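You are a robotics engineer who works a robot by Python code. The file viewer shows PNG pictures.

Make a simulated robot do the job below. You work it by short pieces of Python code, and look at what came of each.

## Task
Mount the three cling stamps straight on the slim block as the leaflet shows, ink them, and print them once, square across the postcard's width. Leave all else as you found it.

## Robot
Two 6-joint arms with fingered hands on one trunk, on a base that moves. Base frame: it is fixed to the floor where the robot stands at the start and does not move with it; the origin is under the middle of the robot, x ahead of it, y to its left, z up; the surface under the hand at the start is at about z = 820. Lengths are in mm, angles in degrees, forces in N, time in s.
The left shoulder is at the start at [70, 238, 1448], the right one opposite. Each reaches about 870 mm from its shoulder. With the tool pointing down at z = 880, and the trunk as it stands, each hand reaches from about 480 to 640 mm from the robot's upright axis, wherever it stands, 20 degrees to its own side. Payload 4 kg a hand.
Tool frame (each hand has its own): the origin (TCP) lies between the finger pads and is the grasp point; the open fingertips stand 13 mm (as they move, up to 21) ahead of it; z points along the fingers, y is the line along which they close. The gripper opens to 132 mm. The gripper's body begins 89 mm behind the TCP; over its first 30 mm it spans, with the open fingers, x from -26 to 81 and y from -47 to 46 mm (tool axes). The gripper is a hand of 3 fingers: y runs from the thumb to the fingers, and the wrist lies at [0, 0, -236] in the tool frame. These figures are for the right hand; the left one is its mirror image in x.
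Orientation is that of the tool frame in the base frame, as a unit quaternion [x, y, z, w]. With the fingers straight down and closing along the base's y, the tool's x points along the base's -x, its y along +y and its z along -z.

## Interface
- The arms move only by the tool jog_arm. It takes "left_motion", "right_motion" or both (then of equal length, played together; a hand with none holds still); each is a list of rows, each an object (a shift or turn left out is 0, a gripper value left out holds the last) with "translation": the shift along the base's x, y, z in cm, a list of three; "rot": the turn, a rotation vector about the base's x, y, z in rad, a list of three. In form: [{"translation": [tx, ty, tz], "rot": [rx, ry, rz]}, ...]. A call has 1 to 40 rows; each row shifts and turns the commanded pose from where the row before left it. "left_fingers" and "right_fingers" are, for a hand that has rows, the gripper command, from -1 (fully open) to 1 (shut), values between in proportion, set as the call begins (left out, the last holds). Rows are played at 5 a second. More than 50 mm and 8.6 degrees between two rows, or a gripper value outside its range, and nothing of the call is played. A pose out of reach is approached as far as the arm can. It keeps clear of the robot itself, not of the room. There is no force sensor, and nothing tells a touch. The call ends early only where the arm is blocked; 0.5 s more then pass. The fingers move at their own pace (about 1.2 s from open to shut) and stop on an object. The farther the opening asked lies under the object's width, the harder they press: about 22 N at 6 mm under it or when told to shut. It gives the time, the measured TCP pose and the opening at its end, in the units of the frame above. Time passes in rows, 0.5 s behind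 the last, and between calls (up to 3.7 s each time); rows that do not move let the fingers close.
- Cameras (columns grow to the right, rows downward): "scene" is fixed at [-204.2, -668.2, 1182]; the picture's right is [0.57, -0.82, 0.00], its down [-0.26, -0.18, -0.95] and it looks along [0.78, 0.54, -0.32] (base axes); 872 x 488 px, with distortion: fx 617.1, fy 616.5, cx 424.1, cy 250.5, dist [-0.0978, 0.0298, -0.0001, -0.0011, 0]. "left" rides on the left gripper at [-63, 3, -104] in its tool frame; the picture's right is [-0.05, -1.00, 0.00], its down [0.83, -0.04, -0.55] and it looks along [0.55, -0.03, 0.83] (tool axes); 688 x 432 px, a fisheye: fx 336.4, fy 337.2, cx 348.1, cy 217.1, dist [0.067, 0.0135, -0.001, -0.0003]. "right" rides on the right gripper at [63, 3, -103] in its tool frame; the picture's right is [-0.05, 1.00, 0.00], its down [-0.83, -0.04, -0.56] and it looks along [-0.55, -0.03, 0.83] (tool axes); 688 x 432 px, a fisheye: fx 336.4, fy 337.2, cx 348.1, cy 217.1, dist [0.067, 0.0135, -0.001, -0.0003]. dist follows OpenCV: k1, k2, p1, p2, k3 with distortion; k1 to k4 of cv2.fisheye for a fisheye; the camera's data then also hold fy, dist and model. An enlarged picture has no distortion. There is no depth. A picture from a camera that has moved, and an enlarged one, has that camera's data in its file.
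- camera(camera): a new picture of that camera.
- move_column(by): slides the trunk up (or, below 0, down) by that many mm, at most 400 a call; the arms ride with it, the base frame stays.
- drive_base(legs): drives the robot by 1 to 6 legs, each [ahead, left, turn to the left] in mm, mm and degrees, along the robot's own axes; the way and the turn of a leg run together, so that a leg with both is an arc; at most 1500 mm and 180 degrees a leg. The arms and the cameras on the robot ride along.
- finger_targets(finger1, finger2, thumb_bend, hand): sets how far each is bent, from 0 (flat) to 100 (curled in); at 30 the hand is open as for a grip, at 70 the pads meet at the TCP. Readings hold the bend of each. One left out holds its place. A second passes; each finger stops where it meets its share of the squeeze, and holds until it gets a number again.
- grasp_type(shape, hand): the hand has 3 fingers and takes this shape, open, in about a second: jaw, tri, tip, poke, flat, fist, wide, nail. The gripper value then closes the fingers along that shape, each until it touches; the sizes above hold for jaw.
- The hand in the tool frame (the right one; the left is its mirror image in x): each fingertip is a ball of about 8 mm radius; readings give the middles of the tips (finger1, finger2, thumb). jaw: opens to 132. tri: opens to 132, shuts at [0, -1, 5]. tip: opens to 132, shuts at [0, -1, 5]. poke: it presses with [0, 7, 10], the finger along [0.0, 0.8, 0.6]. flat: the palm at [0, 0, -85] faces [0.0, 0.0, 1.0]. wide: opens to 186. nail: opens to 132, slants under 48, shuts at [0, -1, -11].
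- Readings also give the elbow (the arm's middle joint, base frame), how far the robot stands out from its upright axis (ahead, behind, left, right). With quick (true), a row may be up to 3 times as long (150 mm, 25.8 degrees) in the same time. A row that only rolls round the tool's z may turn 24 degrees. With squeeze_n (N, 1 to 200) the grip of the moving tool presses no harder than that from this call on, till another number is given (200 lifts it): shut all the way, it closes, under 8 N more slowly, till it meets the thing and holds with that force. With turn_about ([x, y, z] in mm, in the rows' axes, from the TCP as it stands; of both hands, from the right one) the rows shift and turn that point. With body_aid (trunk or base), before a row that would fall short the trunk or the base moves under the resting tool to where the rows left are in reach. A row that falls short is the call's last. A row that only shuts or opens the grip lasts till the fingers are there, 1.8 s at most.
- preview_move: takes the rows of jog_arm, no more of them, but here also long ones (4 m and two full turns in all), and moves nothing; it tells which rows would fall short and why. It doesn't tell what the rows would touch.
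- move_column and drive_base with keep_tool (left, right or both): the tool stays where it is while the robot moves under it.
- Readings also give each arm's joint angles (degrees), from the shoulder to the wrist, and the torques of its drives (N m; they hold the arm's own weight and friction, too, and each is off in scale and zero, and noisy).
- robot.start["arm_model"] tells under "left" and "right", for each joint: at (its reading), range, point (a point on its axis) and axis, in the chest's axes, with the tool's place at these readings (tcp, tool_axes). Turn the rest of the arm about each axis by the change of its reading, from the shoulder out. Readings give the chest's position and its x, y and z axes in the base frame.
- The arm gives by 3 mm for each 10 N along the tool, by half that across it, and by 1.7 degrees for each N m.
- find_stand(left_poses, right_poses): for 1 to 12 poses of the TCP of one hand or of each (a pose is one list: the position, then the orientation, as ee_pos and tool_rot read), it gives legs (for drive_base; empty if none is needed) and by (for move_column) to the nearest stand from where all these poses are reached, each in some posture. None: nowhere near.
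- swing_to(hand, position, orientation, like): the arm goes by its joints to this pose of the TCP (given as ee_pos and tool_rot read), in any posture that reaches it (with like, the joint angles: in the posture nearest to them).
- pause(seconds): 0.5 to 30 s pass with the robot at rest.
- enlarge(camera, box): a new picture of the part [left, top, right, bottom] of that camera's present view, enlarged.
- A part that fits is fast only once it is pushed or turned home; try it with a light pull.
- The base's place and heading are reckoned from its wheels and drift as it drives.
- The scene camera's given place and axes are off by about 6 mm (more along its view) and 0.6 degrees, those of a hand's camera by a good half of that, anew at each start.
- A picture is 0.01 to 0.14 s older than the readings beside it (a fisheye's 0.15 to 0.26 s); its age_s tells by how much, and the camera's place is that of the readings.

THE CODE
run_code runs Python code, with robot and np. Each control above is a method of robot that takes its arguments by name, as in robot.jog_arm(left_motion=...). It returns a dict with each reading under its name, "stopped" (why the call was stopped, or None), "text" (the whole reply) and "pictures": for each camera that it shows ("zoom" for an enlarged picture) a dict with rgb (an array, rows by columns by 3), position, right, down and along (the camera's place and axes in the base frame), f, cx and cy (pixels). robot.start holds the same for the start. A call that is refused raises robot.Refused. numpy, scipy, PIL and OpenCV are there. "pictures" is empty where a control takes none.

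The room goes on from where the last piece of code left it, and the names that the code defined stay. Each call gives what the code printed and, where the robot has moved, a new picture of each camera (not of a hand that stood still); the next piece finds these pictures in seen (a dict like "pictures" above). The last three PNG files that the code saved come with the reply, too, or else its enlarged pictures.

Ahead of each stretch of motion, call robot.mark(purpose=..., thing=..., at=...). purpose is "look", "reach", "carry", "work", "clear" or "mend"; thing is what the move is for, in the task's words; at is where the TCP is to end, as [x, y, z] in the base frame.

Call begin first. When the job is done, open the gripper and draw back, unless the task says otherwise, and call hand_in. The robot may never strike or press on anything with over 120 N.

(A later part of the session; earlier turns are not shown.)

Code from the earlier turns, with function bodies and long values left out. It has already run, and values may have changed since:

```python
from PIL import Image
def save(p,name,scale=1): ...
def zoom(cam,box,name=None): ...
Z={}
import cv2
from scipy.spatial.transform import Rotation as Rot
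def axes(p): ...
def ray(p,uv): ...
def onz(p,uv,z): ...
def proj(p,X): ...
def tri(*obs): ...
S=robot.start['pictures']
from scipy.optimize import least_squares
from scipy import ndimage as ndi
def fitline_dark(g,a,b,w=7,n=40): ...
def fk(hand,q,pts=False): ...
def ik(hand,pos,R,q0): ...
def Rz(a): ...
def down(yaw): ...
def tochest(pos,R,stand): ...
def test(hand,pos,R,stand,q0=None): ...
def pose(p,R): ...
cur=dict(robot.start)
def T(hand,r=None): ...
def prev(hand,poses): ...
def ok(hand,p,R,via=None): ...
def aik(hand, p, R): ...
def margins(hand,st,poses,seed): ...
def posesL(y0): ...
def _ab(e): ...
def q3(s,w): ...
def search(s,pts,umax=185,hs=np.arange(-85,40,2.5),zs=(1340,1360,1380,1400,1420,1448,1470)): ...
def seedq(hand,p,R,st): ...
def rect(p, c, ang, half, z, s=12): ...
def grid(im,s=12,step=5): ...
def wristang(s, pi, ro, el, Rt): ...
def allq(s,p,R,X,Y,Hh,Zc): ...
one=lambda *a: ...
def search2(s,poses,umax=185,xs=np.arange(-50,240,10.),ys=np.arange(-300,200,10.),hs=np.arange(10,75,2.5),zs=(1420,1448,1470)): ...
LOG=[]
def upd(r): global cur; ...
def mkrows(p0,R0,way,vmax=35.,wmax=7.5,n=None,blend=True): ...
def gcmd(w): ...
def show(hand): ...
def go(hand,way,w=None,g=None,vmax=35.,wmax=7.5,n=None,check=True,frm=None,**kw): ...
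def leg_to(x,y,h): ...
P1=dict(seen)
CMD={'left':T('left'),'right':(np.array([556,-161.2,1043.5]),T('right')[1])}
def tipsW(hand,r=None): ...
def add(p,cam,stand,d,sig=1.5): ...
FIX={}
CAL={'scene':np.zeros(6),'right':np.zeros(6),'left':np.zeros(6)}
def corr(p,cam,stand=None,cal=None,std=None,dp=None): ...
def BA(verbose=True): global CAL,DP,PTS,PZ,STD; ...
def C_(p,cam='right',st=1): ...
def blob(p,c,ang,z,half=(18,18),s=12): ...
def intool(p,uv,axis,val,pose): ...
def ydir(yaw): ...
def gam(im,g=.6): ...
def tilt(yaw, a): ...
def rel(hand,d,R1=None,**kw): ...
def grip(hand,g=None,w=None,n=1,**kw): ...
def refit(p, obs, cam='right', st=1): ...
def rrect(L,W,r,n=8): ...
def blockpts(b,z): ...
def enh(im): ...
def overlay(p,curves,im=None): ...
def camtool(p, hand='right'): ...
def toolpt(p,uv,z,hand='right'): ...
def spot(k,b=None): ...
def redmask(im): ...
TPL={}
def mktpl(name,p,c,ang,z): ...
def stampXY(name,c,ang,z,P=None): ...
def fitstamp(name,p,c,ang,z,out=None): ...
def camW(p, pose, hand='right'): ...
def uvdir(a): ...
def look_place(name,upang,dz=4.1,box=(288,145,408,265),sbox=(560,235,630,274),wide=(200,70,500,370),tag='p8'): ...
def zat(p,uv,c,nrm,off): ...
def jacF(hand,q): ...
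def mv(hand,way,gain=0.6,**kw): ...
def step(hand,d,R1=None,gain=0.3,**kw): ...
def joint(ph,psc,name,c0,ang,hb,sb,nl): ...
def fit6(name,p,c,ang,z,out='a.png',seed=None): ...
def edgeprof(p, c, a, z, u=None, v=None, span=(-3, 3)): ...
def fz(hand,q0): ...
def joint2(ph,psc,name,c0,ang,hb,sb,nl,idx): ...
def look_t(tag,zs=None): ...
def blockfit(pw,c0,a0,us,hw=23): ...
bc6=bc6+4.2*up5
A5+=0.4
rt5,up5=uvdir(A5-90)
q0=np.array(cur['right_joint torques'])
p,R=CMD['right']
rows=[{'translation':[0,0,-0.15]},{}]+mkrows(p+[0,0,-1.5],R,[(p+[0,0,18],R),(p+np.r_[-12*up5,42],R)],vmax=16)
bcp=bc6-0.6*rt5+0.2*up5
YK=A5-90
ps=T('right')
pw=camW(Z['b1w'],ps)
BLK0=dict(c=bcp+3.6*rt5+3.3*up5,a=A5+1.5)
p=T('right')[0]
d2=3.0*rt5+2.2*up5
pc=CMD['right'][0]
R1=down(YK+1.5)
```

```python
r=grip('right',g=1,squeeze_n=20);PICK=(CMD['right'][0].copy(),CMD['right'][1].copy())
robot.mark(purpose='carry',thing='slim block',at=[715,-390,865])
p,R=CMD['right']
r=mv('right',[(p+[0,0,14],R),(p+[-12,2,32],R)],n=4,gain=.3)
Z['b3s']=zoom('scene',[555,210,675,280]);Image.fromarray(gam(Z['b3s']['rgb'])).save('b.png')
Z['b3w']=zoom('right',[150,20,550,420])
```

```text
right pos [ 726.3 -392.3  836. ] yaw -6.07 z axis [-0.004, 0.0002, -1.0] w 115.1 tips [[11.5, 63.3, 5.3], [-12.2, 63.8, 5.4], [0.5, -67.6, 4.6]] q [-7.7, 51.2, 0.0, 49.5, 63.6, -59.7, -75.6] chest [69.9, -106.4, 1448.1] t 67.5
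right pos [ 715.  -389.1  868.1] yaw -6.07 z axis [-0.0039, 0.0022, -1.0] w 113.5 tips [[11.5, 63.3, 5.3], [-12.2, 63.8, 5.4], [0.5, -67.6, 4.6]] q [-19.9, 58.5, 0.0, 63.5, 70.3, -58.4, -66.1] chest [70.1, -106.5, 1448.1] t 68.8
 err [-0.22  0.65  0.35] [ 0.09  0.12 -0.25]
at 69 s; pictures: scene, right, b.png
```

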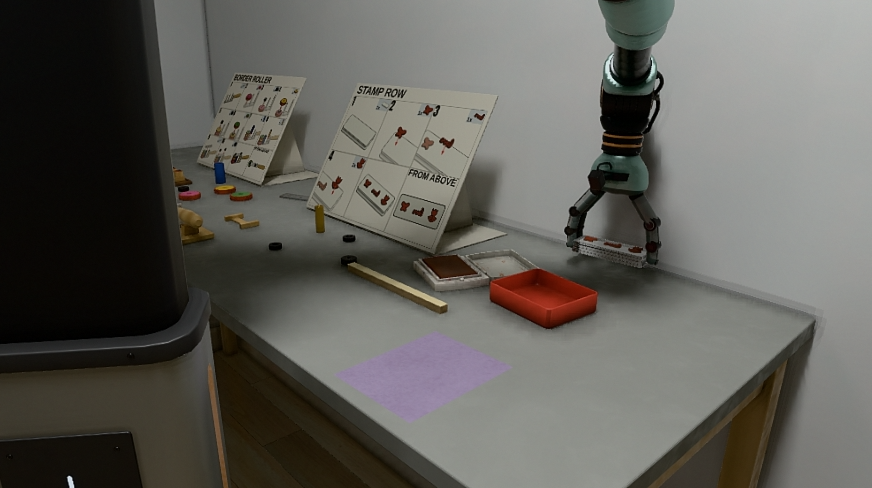

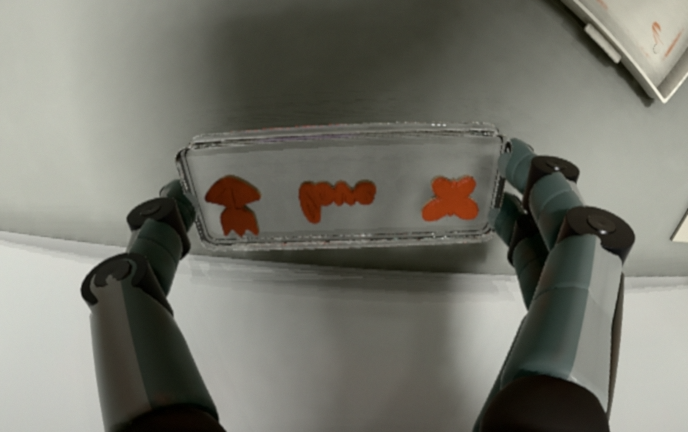

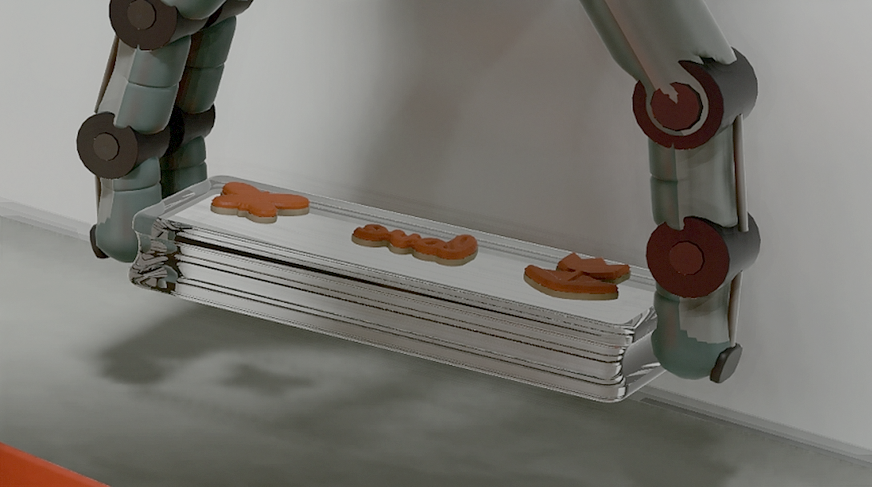

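```python
def stampsTool(p,hand,z,ydirn,out=None):
    # picture -> frame with z pointing at the camera side; returns stamp centres in tool axes
    ct=camtool(p,hand);F=np.diag([-1.,1,-1]);A=F@axes(ct);ct.update(position=F@ct['position'],right=A[:,0],down=A[:,1],along=A[:,2])
    res=[]
    for nm,u in [('bf',-40),('love',1.5),('tulip',40)]:
        c,a=fitstamp(nm,ct,(0,-u*ydirn-2),0,-z);res.append((-c[0],c[1],a))
    return np.array(res),ct
st_,ct=stampsTool(Z['b3w'],'right',-3.5,1);print(st_,st_[0,1]-st_[2,1])
pw=camW(Z['b1w'],(np.array([725.9,-388.8,859.2]),T('right',LOG[-4])[1]));print(LOG[-4]['right_ee_pos'])
cc=[fitstamp(nm,pw,BLK0['c']+u*uvdir(BLK0['a']-90)[0],BLK0['a']-90,838.4) for nm,u in [('bf',-40),('love',1.5),('tulip',40)]]
print('on table spacing',np.linalg.norm(cc[0][0]-cc[2][0]),[((c-BLK0['c'])@np.array(uvdir(BLK0['a']-90)).T,round(a-BLK0['a']+90,2)) for c,a in cc])
l1=corr(P1['left'],'left',1);print('leg foot',onz(l1,(492,226),0),'base corners',[onz(l1,uv,230)[:2] for uv in [(356,145),(484,148),(352,266),(480,255)]])
pp1=C_(Z['p1_pad']);FELT=np.array([onz(pp1,uv,838.5) for uv in [(176,198),(476,124),(554,586),(298,638)]]);print(FELT,[np.linalg.norm(FELT[i]-FELT[i-1]) for i in range(4)])
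sp=corr(Z['s_pad'],'scene');print([tri((pp1,a),(sp,b)) for a,b in [((178,200),(490,340)),((474,126),(228,372)),((300,636),(341,208)),((552,584),(102,235))]])
```

```text
bf centre [ 0.72 38.2 ] up -0.28 inliers 0.73 grow -0.05
love centre [ 0.41 -3.34] up -1.85 inliers 0.79 grow -0.0
tulip centre [  0.41 -41.5 ] up -0.68 inliers 0.72 grow -0.1
[[ -0.72  38.2   -0.28]
 [ -0.41  -3.34  -1.85]
 [ -0.41 -41.5   -0.68]] 79.70290534260559
[725.9, -388.8, 859.2]
bf centre [ 732.1  -352.22] up -6.45 inliers 0.64 grow -0.14
love centre [ 727.59 -393.53] up -7.35 inliers 0.8 grow -0.11
tulip centre [ 723.8  -431.69] up -6.55 inliers 0.7 grow -0.14
on table spacing 79.89980278414646 [(array([-39.99,   0.39]), np.float64(-0.74)), (array([1.56, 0.02]), np.float64(-1.64)), (array([39.91,  0.04]), np.float64(-0.84))]
leg foot [ 204.62 -531.21    0.  ] base corners [array([ 71.65, 195.23]), array([347.58, -59.79]), array([-241.99, -130.01]), array([ 127.06, -410.37])]
[[ 559.   -236.62  838.5 ]
 [ 510.28 -200.34  838.5 ]
 [ 564.81 -127.88  838.5 ]
 [ 613.57 -164.35  838.5 ]] [np.float64(90.55958089279277), np.float64(60.74487908899748), np.float64(90.69330833329202), np.float64(60.889317706622485)]
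[(array([ 559.42, -236.46,  836.61]), array([0.15, 0.15])), (array([ 510.58, -200.08,  836.77]), array([0.39, 0.39])), (array([ 613.4 , -164.27,  837.24]), array([0.17, 0.17])), (array([ 565.05, -128.35,  837.36]), array([0.1, 0.1]))]
at 69 s; pictures: none, as the robot has not moved
```

```python
PADC=FELT[:,:2].mean(0);PADA=53.0;CARD=np.mean([PTS[k][:2] for k in ['cA','cB','cC','cD']],0);print(PADC,CARD)
pd_=np.array([np.cos(np.radians(PADA)),np.sin(np.radians(PADA))])
PL=[(np.r_[PADC+s*12*pd_,z],down(-127)) for s in (-1,1) for z in (850,900)]+[(np.r_[CARD,z],down(-102)) for z in (835,900)]
def search3(poses):
    X,Y,Hh=[a.ravel() for a in np.meshgrid(np.arange(-100,160,10.),np.arange(-260,100,10.),np.arange(-90,-40,2.),indexing='ij')]
    c,s=np.cos(np.radians(Hh)),np.sin(np.radians(Hh))
    k=(np.hypot(X-205,Y+531)>400)
    for a,b in [(-40,110),(-210,110)]: k&=((X+a*c-b*s)*.97-(Y+a*s+b*c)*.24<225)
    X,Y,Hh=X[k],Y[k],Hh[k];Zc=np.full(X.shape,1448.);m=np.full(X.shape,99.)
    for p,R in poses:
        pi,ro,el,a,b,c7=allq(1,p,R,X,Y,Hh,Zc)
        m=np.minimum.reduce([m,pi+66,(ro+3)*2,70-ro,144-el,el-25,115+b,172-abs(c7)])
    sc=np.minimum(m,14)-np.hypot(X-65,Y+108)/40-abs(Hh+28)/10
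    for i in np.argsort(-sc)[:8]: print([float(v[i]) for v in (X,Y,Hh)],round(m[i],1))
search3(PL)
Rx=lambda a:Rot.from_euler('x',a,degrees=True).as_matrix()
RrH=Rx(90)@down(0);RlH=Rx(-90)@down(-90)
def W(rel,R=None,st=None):
    x,y,h=st or cur['robot x, y, heading'];p=Rz(h)@np.array([rel[0],rel[1],0.])+[x,y,rel[2]]
    return p if R is None else (p,Rz(h)@R)
CMD['left']=T('left')
wayR=[(np.array([640,-345,915.]),down(0)),(np.array([545,-250,960.]),Rz(20)@Rx(15)@down(0)),(np.array([460,-70,995.]),Rz(38)@Rx(55)@down(0)),W((420,-8,1000),RrH)]
wayL=[W((470,190,1005),Rx(-35)@down(-40)),W((420,70,1000),RlH)]
rR=mkrows(*CMD['right'],wayR,n=26);rL=mkrows(*CMD['left'],wayL,n=26)
print(max(np.linalg.norm(x['translation']) for x in rR),max(np.degrees(np.linalg.norm(x['rot'])) for x in rR+rL))
print(robot.preview_move(right_motion=rR,left_motion=rL)['text'])
```

```text
[ 561.92 -182.3 ] [ 296.47 -319.1 ]
[-90.0, -170.0, -60.0] 14.3
[-90.0, -190.0, -58.0] 14.2
[-90.0, -210.0, -56.0] 14.3
[-100.0, -180.0, -58.0] 15.1
[-100.0, -200.0, -56.0] 15.1
[-100.0, -160.0, -60.0] 15.4
[-90.0, -230.0, -54.0] 14.9
[-90.0, -150.0, -62.0] 13.9
2.8461365605885764 6.098864058404097
right hand would fall short: row 4, 5, 6, 7, 8, 9 (row 4: the arm can't take that pose from this posture; short by 6.0 mm and 0.0 degrees; another posture of the arm reaches the last pose; with body_aid the robot looks for a place from which the rows are in reach)
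left fingertips at the last pose, as now bent (base frame): [[374.0, 284.0, 1013.0], [374.0, 284.0, 989.0], [266.0, 181.0, 1000.0]]
right fingertips at the last pose, as now bent (base frame): [[359.0, 173.0, 1063.0], [376.0, 190.0, 1063.0], [368.0, 181.0, 932.0]]
at 69 s; pictures: scene
```

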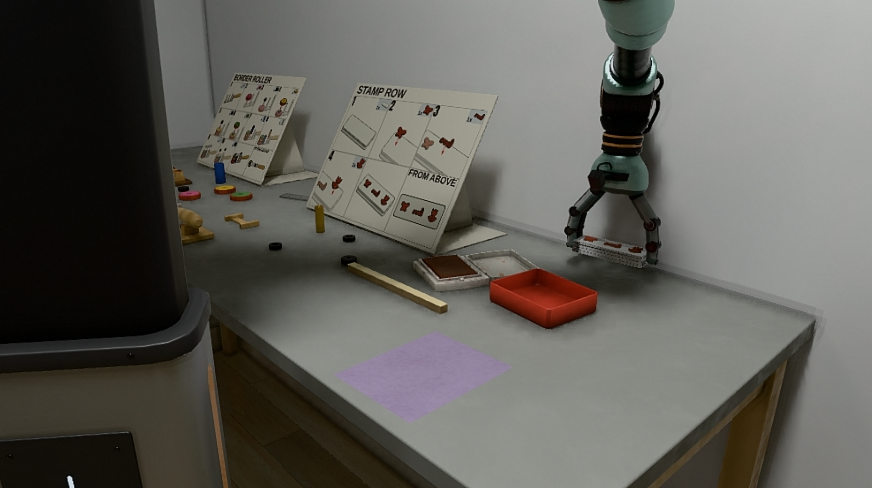

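```python
pole=np.array([[-204,-668,z] for z in (0,400,800,1182.)])
print(proj(corr(P1['left'],'left',1),pole),proj(corr(S['left'],'left',0),pole))
Z['lroom']=zoom('left',[380,170,640,432]);Image.fromarray(overlay(Z['lroom'],[(pole,(0,255,0))],gam(Z['lroom']['rgb']))).save('a.png')
wayR=[(np.array([665,-310,893.]),down(2)),(np.array([570,-190,915.]),Rz(18)@Rx(8)@down(0)),(np.array([470,-30,972.]),Rz(36)@Rx(48)@down(0)),W((420,-8,1000),RrH)]
rR=mkrows(*CMD['right'],wayR,n=26)
print(max(np.linalg.norm(x['translation']) for x in rR),max(np.degrees(np.linalg.norm(x['rot'])) for x in rR+rL))
print(robot.preview_move(right_motion=rR,left_motion=rL)['text'])
for st in [(-90,-170,-60,1448),(-40,-110,-68,1448),(0,-50,-78,1448)]:
    print(st)
    for p,R in PL[::1]: print('  ',np.ravel(allq(1,p,R,*one(*st))))
```

```text
[[432.65 289.91]
 [449.84 361.05]
 [471.16 460.06]
 [493.34 582.22]] [[545.75 242.49]
 [591.   310.44]
 [648.71 409.74]
 [709.43 537.44]]
2.7633960585859225 5.921562982684112
every row is in reach
left fingertips at the last pose, as now bent (base frame): [[374.0, 284.0, 1013.0], [374.0, 284.0, 989.0], [266.0, 181.0, 1000.0]]
right fingertips at the last pose, as now bent (base frame): [[360.0, 173.0, 1063.0], [377.0, 190.0, 1063.0], [369.0, 181.0, 932.0]]
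(-90, -170, -60, 1448)
   [ -9.36  44.52  73.19  47.84 -68.95  10.45]
   [-15.07  53.1   83.45  54.73 -71.07  17.46]
   [ -9.86  46.62  70.24  51.04 -67.05   7.53]
   [-16.47  55.66  80.73  58.34 -68.48  14.78]
   [-16.4    4.15 100.47   4.01 -84.04  48.76]
   [-17.53   5.43 113.15   5.2  -95.53  50.14]
(-40, -110, -68, 1448)
   [-21.17  47.74  84.36  49.54 -65.1   26.4 ]
   [-28.39  59.34  94.04  57.56 -63.72  34.87]
   [-23.27  50.61  82.43  53.48 -62.07  24.38]
   [-32.1   63.49  92.18  62.3  -58.89  33.27]
   [-16.82  -1.06 100.93  -1.02 -84.11  55.8 ]
   [-17.92  -1.39 113.62  -1.33 -95.7   55.44]
(0, -50, -78, 1448)
   [-32.16  52.56  90.84  52.15 -58.35  41.78]
   [-43.32  69.5  100.36  61.24 -51.02  53.51]
   [-35.65  55.93  89.47  56.25 -54.06  40.46]
   [-50.9   76.88  99.01  66.82 -41.92  54.2 ]
   [-15.96  -0.97 100.24  -0.94 -84.28  65.83]
   [-17.02  -1.26 112.91  -1.22 -95.89  65.51]
at 69 s; pictures: scene, a.png
```

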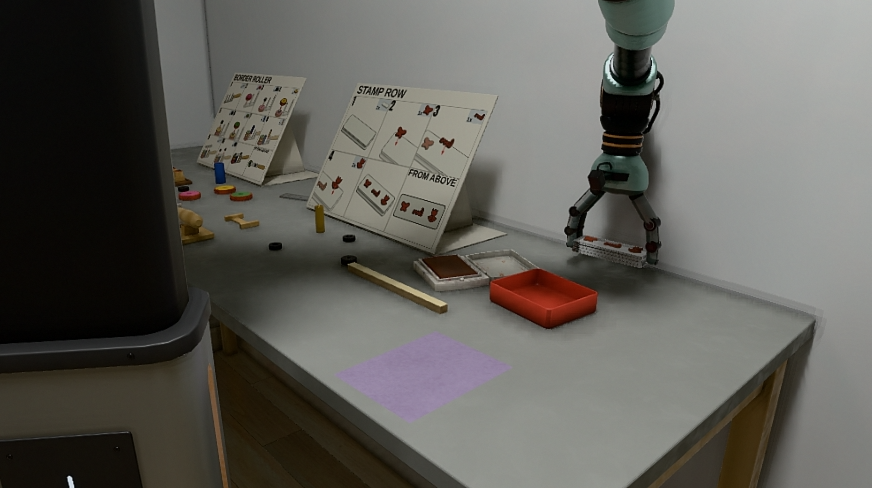

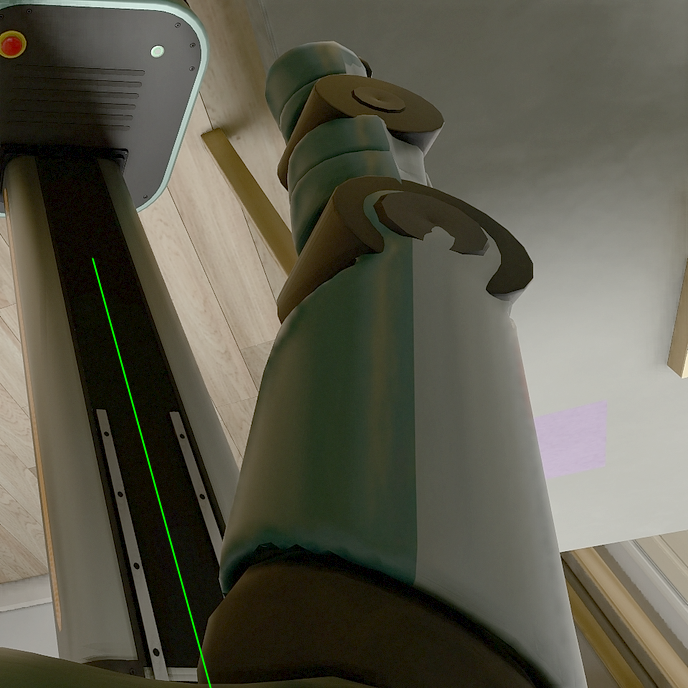

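```python
def mv2(wayR,wayL,n,wr=None,wl=None,gain=.6,**kw):
    a=dict(right_motion=mkrows(*CMD['right'],wayR,n=n),left_motion=mkrows(*CMD['left'],wayL,n=n))
    t=robot.preview_move(**a)['text']
    if 'every row is in reach' not in t: print('PREVIEW',t);return None
    if wr is not None: a['right_fingers']=gcmd(wr)
    if wl is not None: a['left_fingers']=gcmd(wl)
    r=upd(robot.jog_arm(**a,**kw))
    for hand,way in (('right',wayR),('left',wayL)):
        show(hand);tp,tR=np.array(way[-1][0],float),way[-1][1];p,R=T(hand);e=Rot.from_matrix(R@tR.T).as_rotvec();print(' err',p-tp,np.degrees(e))
        CMD[hand]=(tp+gain*(p-tp),Rot.from_rotvec(e*gain).as_matrix()@tR)
    return r
robot.mark(purpose='carry',thing='slim block, to the left hand to turn it over',at=[*map(float,wayR[-1][0])])
r=mv2(wayR,wayL,24,wl=68)
Z['h0r']=zoom('right',[150,20,550,420],'a.png')
```

```text
right pos [372.1 178.4 999. ] yaw 21.92 z axis [-0.6927, 0.7212, -0.0052] w 112.6 tips [[11.5, 63.1, 5.1], [-11.2, 62.5, 5.0], [0.5, -67.6, 4.6]] q [4.5, 1.0, 0.0, 66.8, 91.0, -89.9, -108.7] chest [68.0, -105.7, 1447.6] t 74.7
 err [-0.08 -0.24 -1.  ] [-0.3  -0.12 -0.26]
left pos [ 318.   235.4 1000. ] yaw -45.69 z axis [0.6985, -0.7156, 0.0003] w 67.0 tips [[-11.2, 42.1, 4.9], [11.6, 42.5, 4.7], [-0.1, -42.8, 3.4]] q [6.0, 8.1, 0.0, 63.9, 97.3, -93.7, -19.8] chest [68.0, -105.7, 1447.6] t 74.7
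 err [0.1  0.75 0.  ] [-0.19  0.17  0.21]
at 75 s; pictures: scene, right, left, a.png
```

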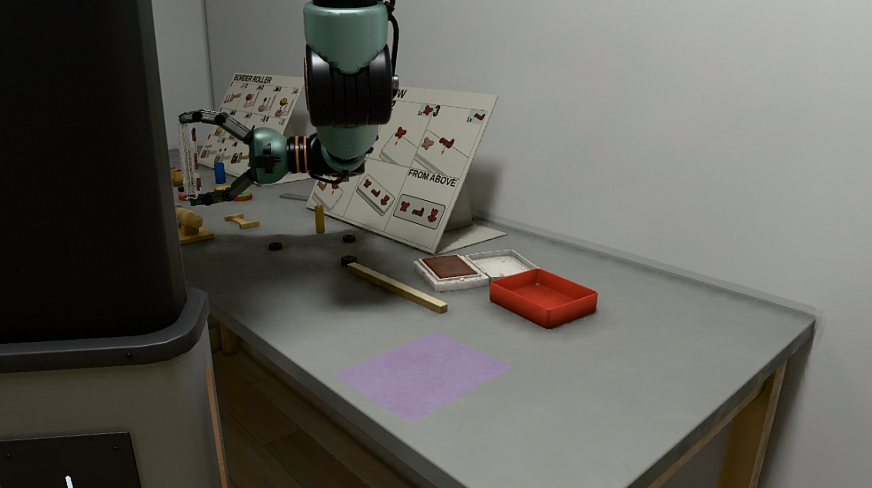

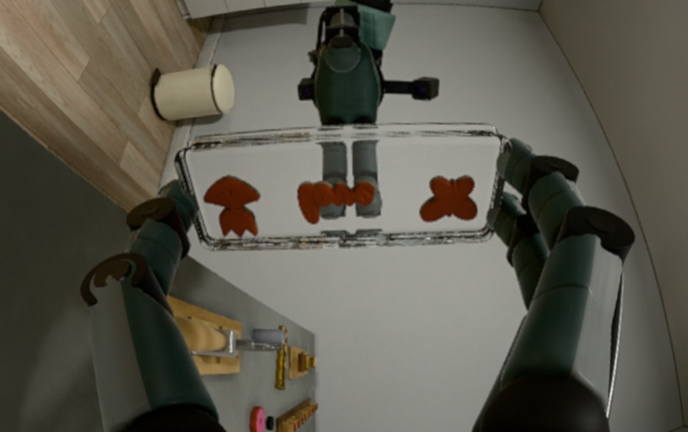

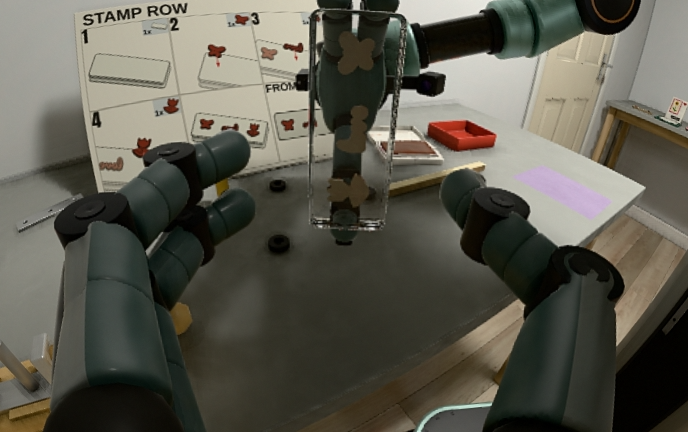

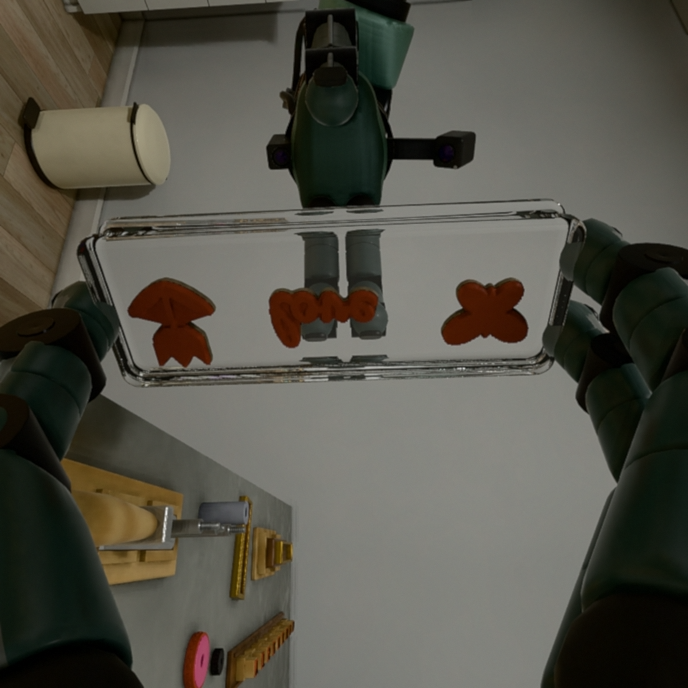

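```python
H0_read=dict(cur)
Z['h0l_a']=zoom('left',[440,110,650,240],'a.png')
Z['h0l_b']=zoom('left',[175,110,305,250]);Image.fromarray(gam(Z['h0l_b']['rgb'])).save('b.png')
Z['h0l_c']=zoom('left',[425,150,525,250]);Image.fromarray(gam(Z['h0l_c']['rgb'])).save('c.png')
l=corr(Z['h0l_a'],'left');print({k:proj(l,PTS[k])[0] for k in ['cA','cB','cC','cD','RN','RF']})
tl=tipsW('left');print(proj(corr(Z['h0l_b'],'left'),tl[:2]),proj(corr(Z['h0l_c'],'left'),tl[2]))
```

```text
{'cA': array([188.65, 368.86]), 'cB': array([277.56, 336.64]), 'cC': array([508.91, 423.25]), 'cD': array([429.96, 475.08]), 'RN': array([120.17, 342.38]), 'RF': array([104.85, 335.36])}
[[364.57 248.06]
 [396.93 500.33]] [[287.3  323.68]]
at 75 s; pictures: a.png, b.png, c.png
```

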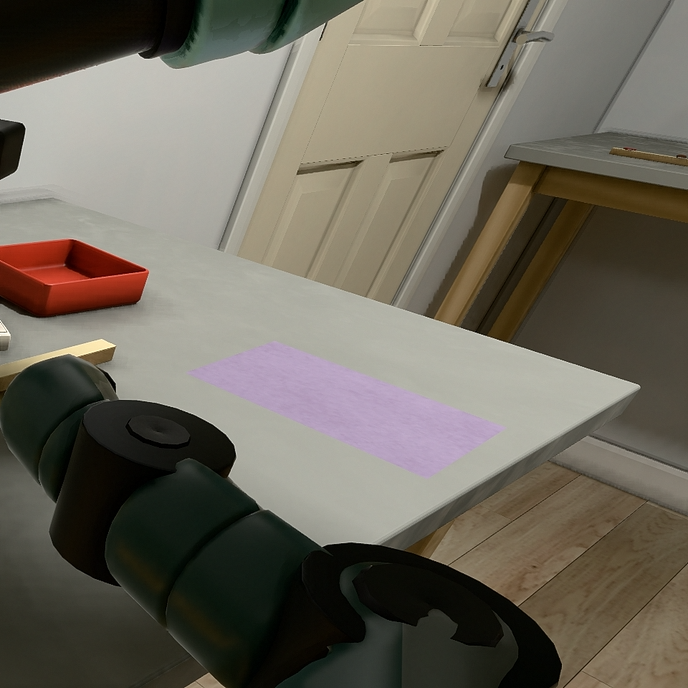

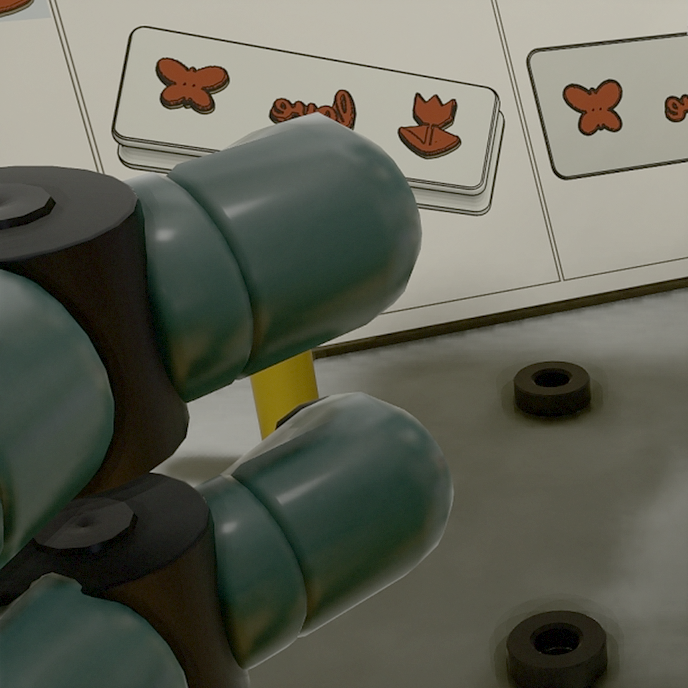

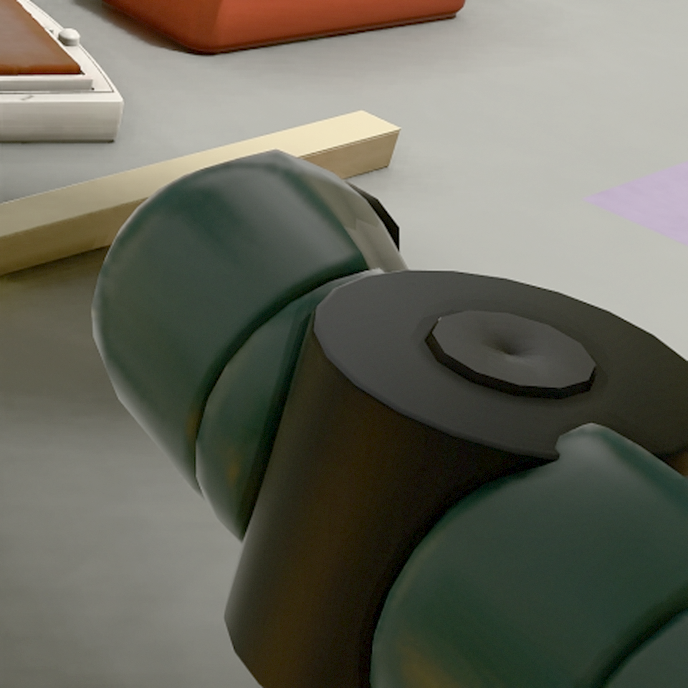

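```python
add(Z['h0l_a'],'left',1,{'cA':(188,373),'cB':(274,341),'cC':(506,427),'cD':(427,478)},1.5)
add(Z['h0l_c'],'left',1,{'RN':(401,128),'RF':(365,111),'knob':(69,34)},3)
# fingertips fixed in the tool frame, placed through the picture's own pose
def toolpose_from_pic(p,hand):
    q=dict(p);sx=1 if hand=='right' else -1
    c0=CAL[hand].copy();CAL[hand]=np.zeros(6);n=camtool(p,hand);CAL[hand]=c0
    R=axes(p)@axes(n).T;return np.array(p['position'])-R@n['position'],R
tp_=toolpose_from_pic(Z['h0l_b'],'left');print(tp_[0],cur['left_ee_pos'])
tt=np.array([[-12,42,4.8],[12,42,4.8],[0,-43,3.7]])
for n,v in zip(['lf1','lf2','lth'],tp_[0]+tt@tp_[1].T): FIX[n]=v
add(Z['h0l_b'],'left',1,{'lf1':(311,228),'lf2':(352,494)},8);add(Z['h0l_c'],'left',1,{'lth':(242,307)},10)
keepR=CAL['right'].copy();u=BA();print(keepR)
robot.mark(purpose='carry',thing='slim block, above the table for the hand-over',at=[388,-319,1000])
def drive(x,y,h):
    s0=cur['robot x, y, heading'];lg=leg_to(x,y,h);r=upd(robot.drive_base(legs=[lg]));s1=cur['robot x, y, heading']
    print(lg,s1,r.get('stopped'))
    for hand in ('left','right'):
        p,R=CMD[hand];Q=Rz(s1[2]-s0[2]);CMD[hand]=(Q@(p-[s0[0],s0[1],0])+[s1[0],s1[1],0],Q@R);show(hand);print(' cmd',CMD[hand][0])
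    return r
r=drive(20,-115,-28)
```

```text
[318.15 236.07 999.38] [318.0, 235.4, 1000.0]
  big right 0 cA [-2.17  0.12]
cost 22.7 n 92
scene [-3.05  5.09 -3.45 -0.71  0.35  0.12] +- [2.94 2.35 2.59 0.15 0.18 0.13]
right [ 1.08  3.21 -1.53  0.19 -0.15 -0.27] +- [0.42 0.36 0.65 0.1  0.15 0.14]
left [ 0.74  3.71  5.46  0.36 -0.27  0.04] +- [0.55 0.53 0.89 0.14 0.13 0.15]
stands {1: array([0., 0., 0.]), 0: array([-0.96,  1.12, -0.23])}
planes {'table': (np.float64(820.3), np.float64(0.5)), 'stick': (np.float64(832.07), np.float64(0.47))}
[ 0.99  3.18 -1.56  0.18 -0.11 -0.28]
[-48.70115133768627, -0.7787371869632673, -72.1] [21.0, -115.6, -26.1] None
left pos [ 430.1 -237.9  998.4] yaw -116.31 z axis [-0.4432, -0.8964, 0.0006] w 67.0 tips [[-11.2, 42.1, 4.9], [11.6, 42.5, 4.7], [-0.1, -42.8, 3.4]] q [6.0, 8.1, 0.0, 63.8, 97.3, -93.7, -19.8] chest [24.0, -115.1, 1448.5] t 78.3
 cmd [ 429.41 -237.42 1000.  ]
right pos [ 392.  -308.9  998.9] yaw -58.46 z axis [0.4526, 0.8917, -0.0051] w 112.6 tips [[11.5, 63.1, 5.1], [-11.2, 62.5, 5.0], [0.5, -67.6, 4.6]] q [4.6, 1.1, 0.0, 66.6, 91.0, -89.9, -108.8] chest [24.0, -115.1, 1448.5] t 78.3
 cmd [ 394.5  -307.56  999.4 ]
at 78 s; pictures: scene, right, left
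```

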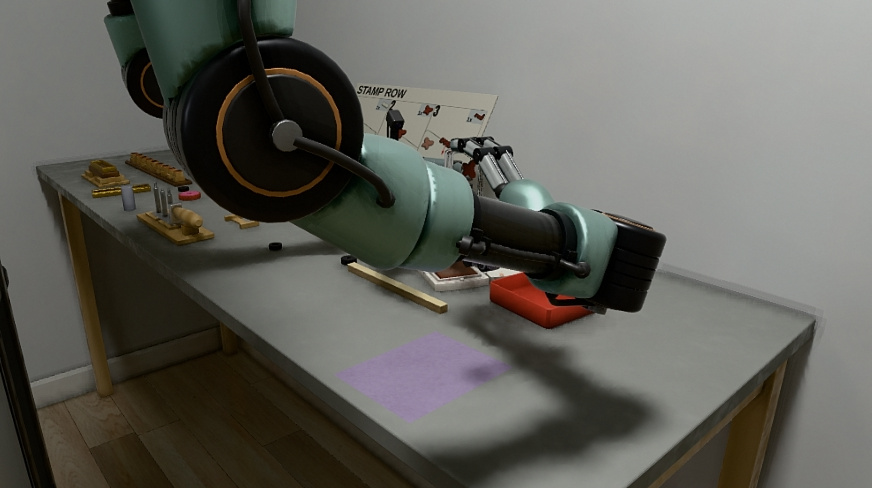

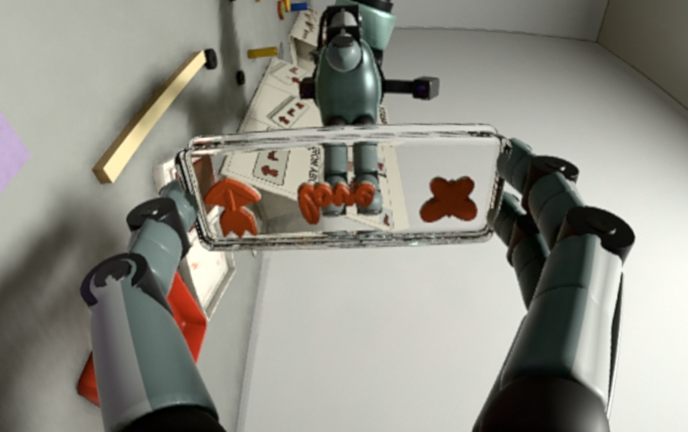

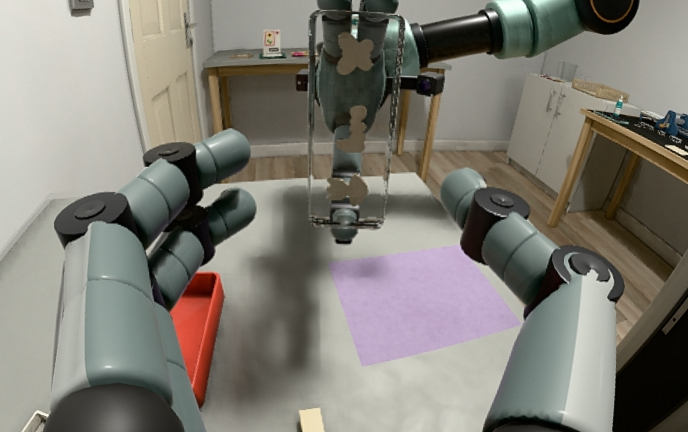

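```python
LAY={'bf':(-40.0,0.3,-0.3),'love':(1.55,0,-1.2),'tulip':(39.95,0,-0.4)}
def layXYZ(nm,z=10.3,k=4):
    u,v,a=LAY[nm];P=TPL[nm]['out'][::k];return np.c_[P,np.zeros(len(P))]@Rz(a).T+[u,v,z]
def fitblock_red(pics,P0,R0,mask=redmask):
    # pics: calibrated pictures; returns block centre and axes (u,v,stamp-side normal)
    data=[]
    for p in pics:
        m=ndi.binary_opening(ndi.binary_fill_holes(mask(p['rgb'])),iterations=1);lab,n=ndi.label(m);H,Wd=m.shape
        for nm,(u,v,a) in LAY.items():
            uv=proj(p,P0+R0@np.array([u,v-2.5,10.3]))[0].round().astype(int)
            if not(20<uv[0]<Wd-20 and 20<uv[1]<H-20): continue
            w=lab[uv[1]-12:uv[1]+13,uv[0]-12:uv[0]+13];w=w[w>0]
            if len(w)==0: continue
            cs=max(cv2.findContours((lab==np.bincount(w).argmax()).astype('u1'),cv2.RETR_EXTERNAL,cv2.CHAIN_APPROX_NONE)[0],key=len)[::2,0,:].astype(float)
            data.append((nm,np.array(p['position']),np.c_[(cs[:,0]-p['cx'])/p['f'],(cs[:,1]-p['cy'])/p['f'],np.ones(len(cs))]@axes(p).T))
    def fr(x): return P0+x[:3],R0@Rot.from_rotvec(np.radians(x[3:6])).as_matrix()
    def f(x):
        P,R=fr(x);r=[]
        for nm,o,D in data:
            u,v,a=LAY[nm];oo=R.T@(o-P)-[u,v,10.3];dd=D@R;Q=(oo+dd*(-oo[2]/dd[:,2:]))@Rz(a)
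            r.append(ndi.map_coordinates(TPL[nm]['sd'],[216-Q[:,1]*12,216+Q[:,0]*12],order=1,mode='nearest')+x[6])
        return np.r_[np.concatenate(r),x[3]/3]
    x=np.zeros(7)
    for fs,ls in [(.5,'soft_l1'),(.15,'cauchy')]: x=least_squares(f,x,loss=ls,f_scale=fs,jac='3-point').x
    print('block fit',x,len(data),'inl',round((abs(f(x))<.2).mean(),2));return fr(x)
def boxcurves(P,R):
    Q=rrect(122.9,45.7,5.5)
    return [(P+np.c_[Q,np.full(len(Q),z)]@R.T,col) for z,col in [(6.7,(0,255,0)),(-6.7,(0,200,255))]]
# block in right tool: u=-y, v=-x, normal=-z
RB0=np.array([[0,-1,0],[-1,0,0],[0,0,-1.]]).T
Z['h1r']=zoom('right',[190,120,340,270]);Z['h1r2']=zoom('right',[290,120,500,270]);Z['h1rw']=zoom('right',[150,20,550,420])
PBr,RBr=fitblock_red([camtool(Z['h1r']),camtool(Z['h1r2'])],np.array([-0.5,-2.5,7.1]),RB0);print(PBr,RBr)
ct=camtool(Z['h1rw']);Image.fromarray(overlay(ct,boxcurves(PBr,RBr)+[(PBr+layXYZ(n)@RBr.T,(0,255,255)) for n in LAY])).save('a.png')
pR,RR=T('right');PB,RB=pR+RR@PBr,RR@RBr
Z['h1l']=zoom('left',[230,0,490,260]);lw=camW(Z['h1l'],T('left'),'left')
Image.fromarray(overlay(lw,boxcurves(PB,RB),gam(lw['rgb'],.8))).save('b.png')
pL,RL=T('left');print('block in left tool',(PB-pL)@RL,RL.T@RB)
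```

```text
block fit [-0.67  0.24 -0.29  0.5   0.11  0.09 -0.04] 4 inl 0.65
[-1.17 -2.26  6.81] [[-0.   -1.    0.01]
 [-1.    0.   -0.  ]
 [ 0.   -0.01 -1.  ]]
block in left tool [ 1.85 -1.44 73.74] [[ 1.   -0.01 -0.  ]
 [ 0.01  1.   -0.02]
 [ 0.    0.02  1.  ]]
at 78 s; pictures: a.png, b.png
```

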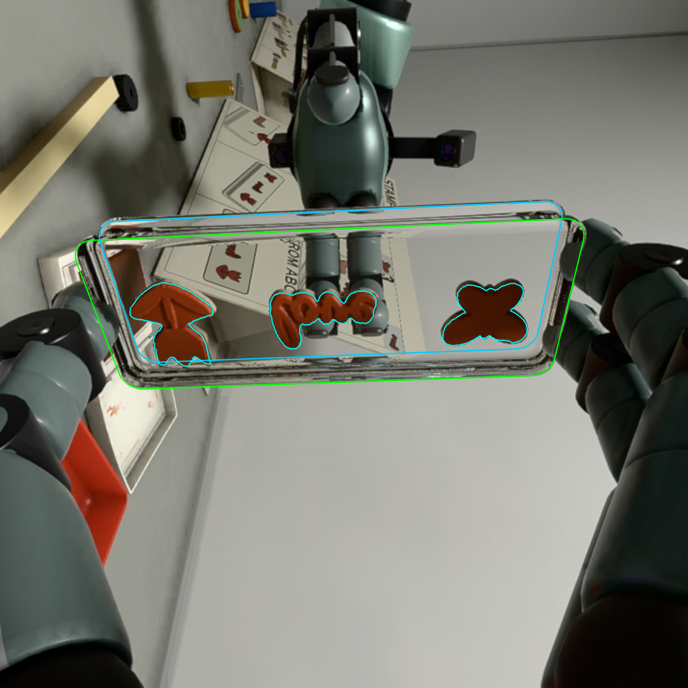

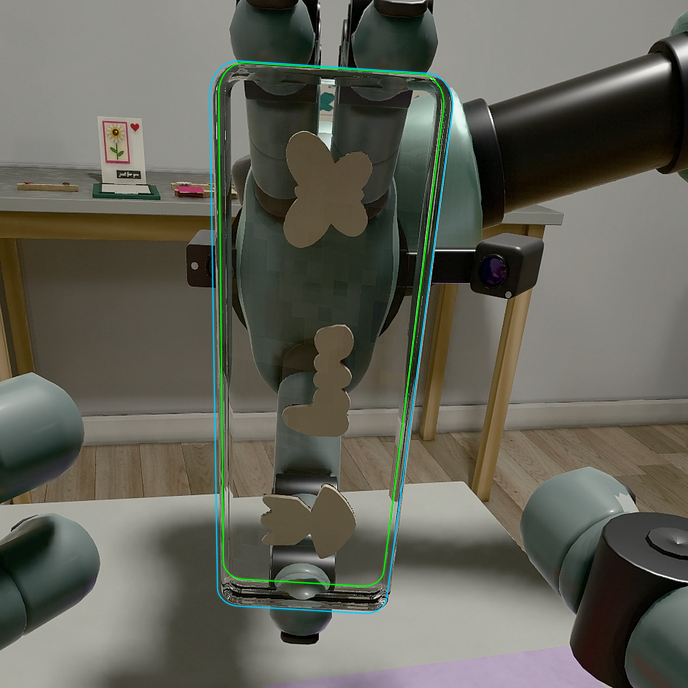

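```python
Rt=RB@Rot.from_euler('x',-0.25,degrees=True).as_matrix();pt=PB-Rt@np.array([0.4,-0.5,6.5])
dl=pt-pL;dR=Rt@RL.T
CMD['left']=(pL.copy(),RL.copy());CMD['right']=(pR.copy(),RR.copy())
robot.mark(purpose='reach',thing='slim block, from its back',at=[*map(float,pt)])
r=mv('left',[(pt-Rt[:,2]*30,Rt),(pt,Rt)],vmax=16,gain=.3)
Z['h2l']=zoom('left',[170,0,530,360]);Z['h2r']=zoom('right',[260,80,440,290])
pR,RR=T('right');PB,RB=pR+RR@PBr,RR@RBr;pL,RL=T('left');print('block in left tool',(PB-pL)@RL)
lw=camW(Z['h2l'],T('left'),'left');Image.fromarray(overlay(lw,boxcurves(PB,RB),gam(lw['rgb'],.8))).save('b.png')
Image.fromarray(gam(Z['h2r']['rgb'],.8)).save('a.png')
```

```text
left pos [ 399.2 -299.9  997. ] yaw -117.0 z axis [-0.454, -0.891, 0.0046] w 67.0 tips [[-11.2, 42.1, 4.9], [11.6, 42.5, 4.7], [-0.1, -42.8, 3.4]] q [6.2, 0.1, 0.0, 64.0, 90.1, -90.9, -20.0] chest [23.9, -115.6, 1448.5] t 80.4
 err [-0.33 -2.09  0.01] [-0.17 -0.15  0.16]
block in left tool [ 0.38 -1.21  4.69]
at 80 s; pictures: scene, left, b.png, a.png
```

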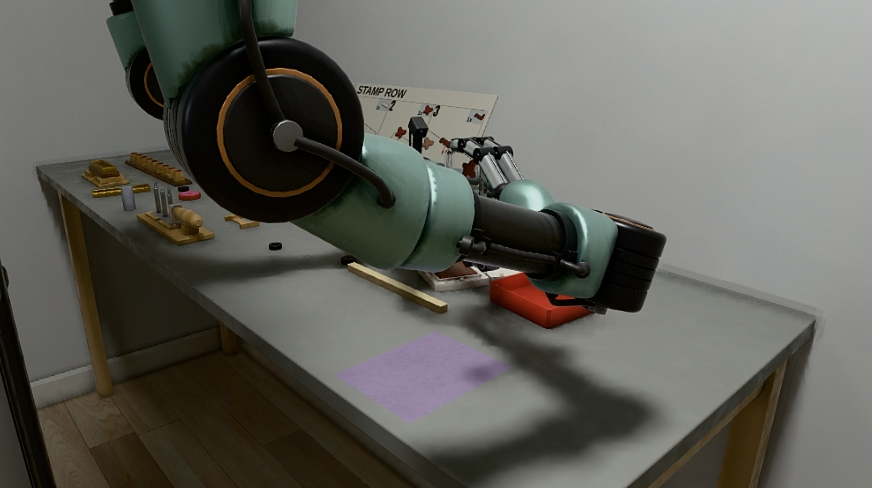

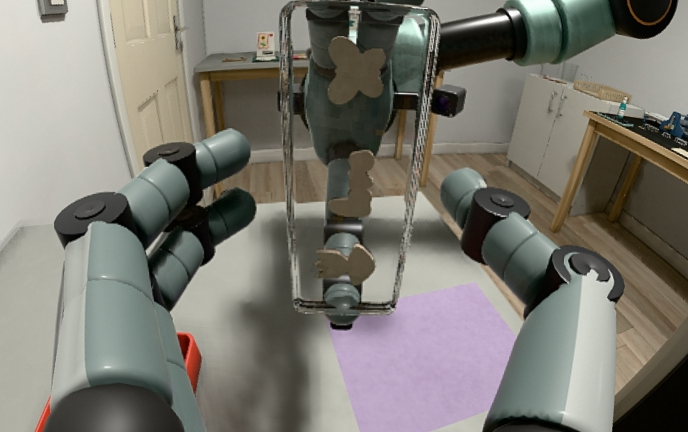

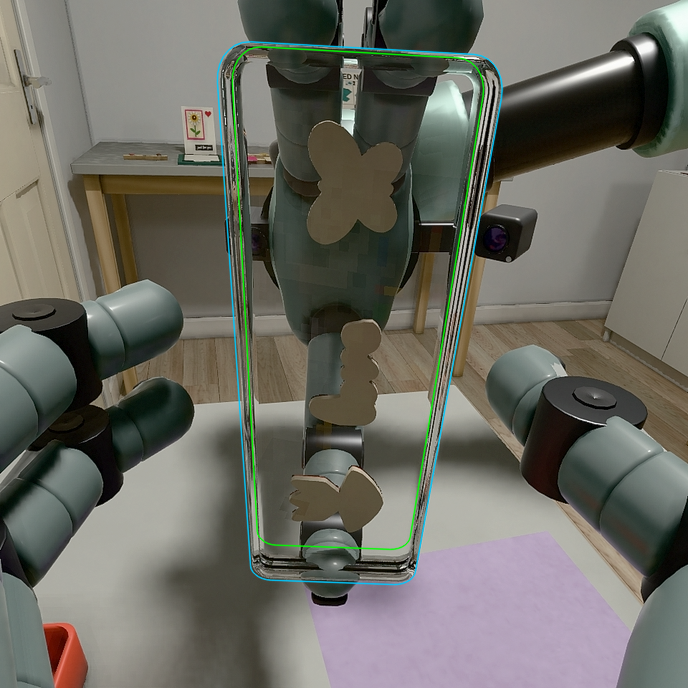

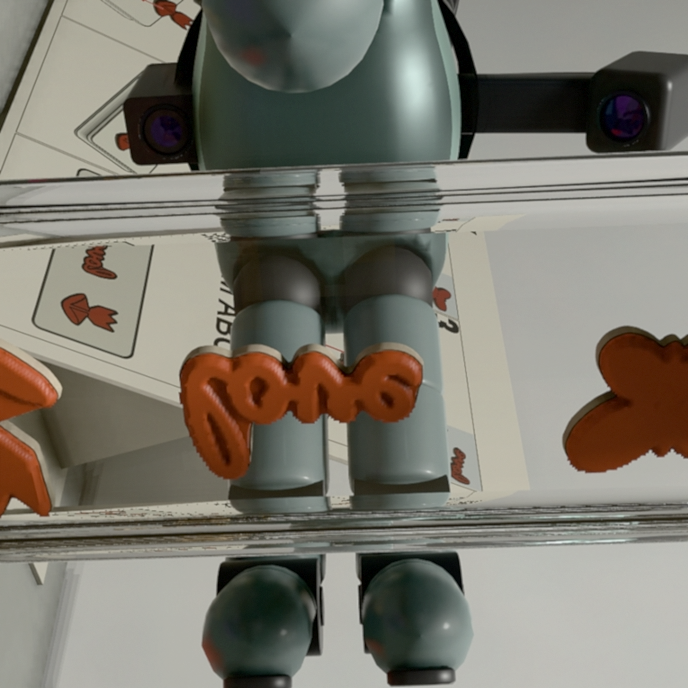

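```python
Z['h2r2']=zoom('right',[280,40,420,180]);Image.fromarray(gam(Z['h2r2']['rgb'],.8)).save('a.png')
ct=camtool(Z['h2r']);tl=(tipsW('left')-pR)@RR;print(tl,proj(ct,tl),proj(camtool(Z['h2r2']),tl))
tb=(tl-PBr)@RBr;print('left tips in block frame (reading)',tb)
def silfit(p,P0,R0,pts,zs):
    Q=rrect(122.9,45.7,5.5,12)
    from matplotlib.path import Path
def sdrr(Q,L=122.9,Wd=45.7,r=5.5):
    d=np.abs(Q[:,:2])-[L/2-r,Wd/2-r];return np.linalg.norm(np.maximum(d,0),axis=1)+np.minimum(d.max(1),0)-r
Z['h2l2']=zoom('left',[265,0,455,130]);Z['h2l3']=zoom('left',[275,215,425,325])
for k,nm in (('h2l2','b.png'),('h2l3','c.png')):
    lw=camW(Z[k],T('left'),'left');Image.fromarray(overlay(lw,boxcurves(PB,RB)[1:],gam(lw['rgb'],.8))).save(nm)
```

```text
[[-44.42   9.54   6.39]
 [-44.93 -13.26   6.5 ]
 [ 40.42  -1.98   8.36]] [[414.57 631.79]
 [258.31 638.96]
 [294.27   8.57]] [[ 444.19 1103.37]
 [ 222.58 1113.53]
 [ 273.58  219.5 ]]
left tips in block frame (reading) [[-11.73  43.27   0.02]
 [ 11.07  43.74  -0.04]
 [ -0.34 -41.6   -1.18]]
at 80 s; pictures: a.png, b.png, c.png
```

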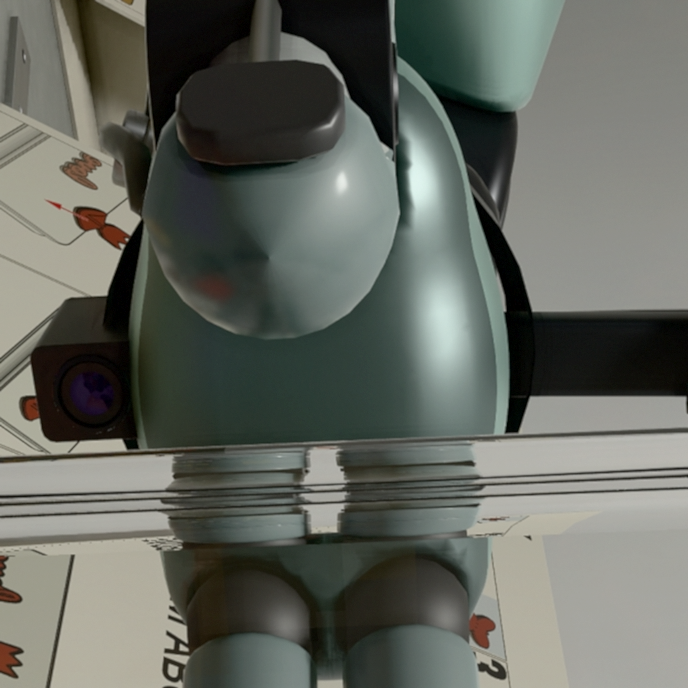

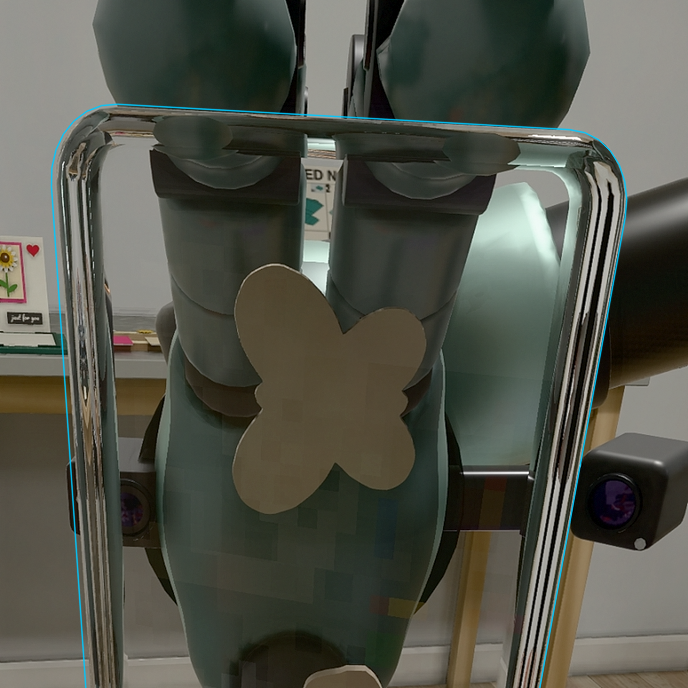

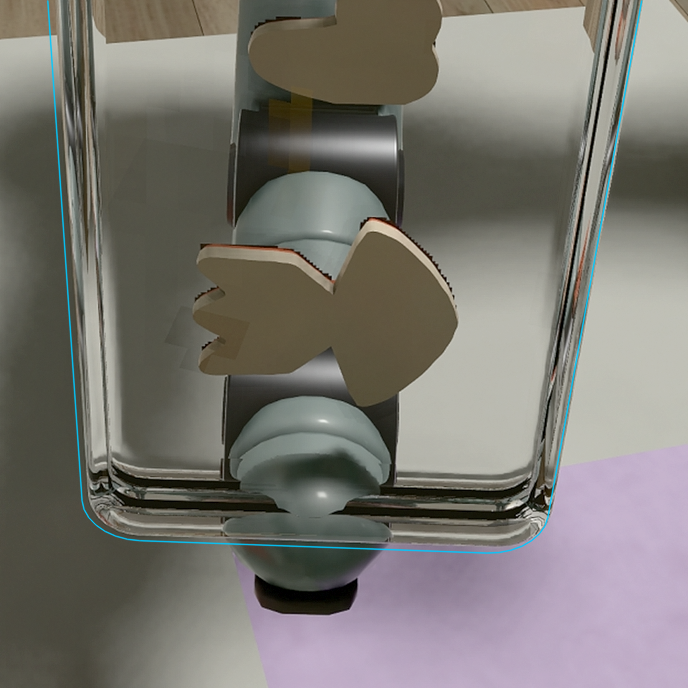

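```python
r=grip('left',g=1,squeeze_n=200)
print(r['left_bend'],r['right_width'],r['right_fingertips'])
Z['h3l']=zoom('left',[170,0,530,360]);Z['h3r']=zoom('right',[260,60,440,270])
lw=camW(Z['h3l'],T('left'),'left');Image.fromarray(gam(lw['rgb'],.8)).save('b.png')
Image.fromarray(gam(Z['h3r']['rgb'],.8)).save('a.png')
```

```text
left pos [ 398.9 -299.   997.9] yaw -117.04 z axis [-0.4547, -0.8906, 0.0058] w 38.7 tips [[-11.8, 26.6, 5.2], [12.6, 26.4, 4.6], [0.8, -26.5, 4.4]] q [6.1, 0.0, 0.0, 64.1, 90.0, -90.9, -20.0] chest [23.8, -115.6, 1448.5] t 82.3
[59.0, 59.0, 58.0] 112.6 [[11.5, 63.1, 5.1], [-11.2, 62.5, 5.0], [0.5, -67.6, 4.6]]
at 82 s; pictures: scene, left, b.png, a.png
```

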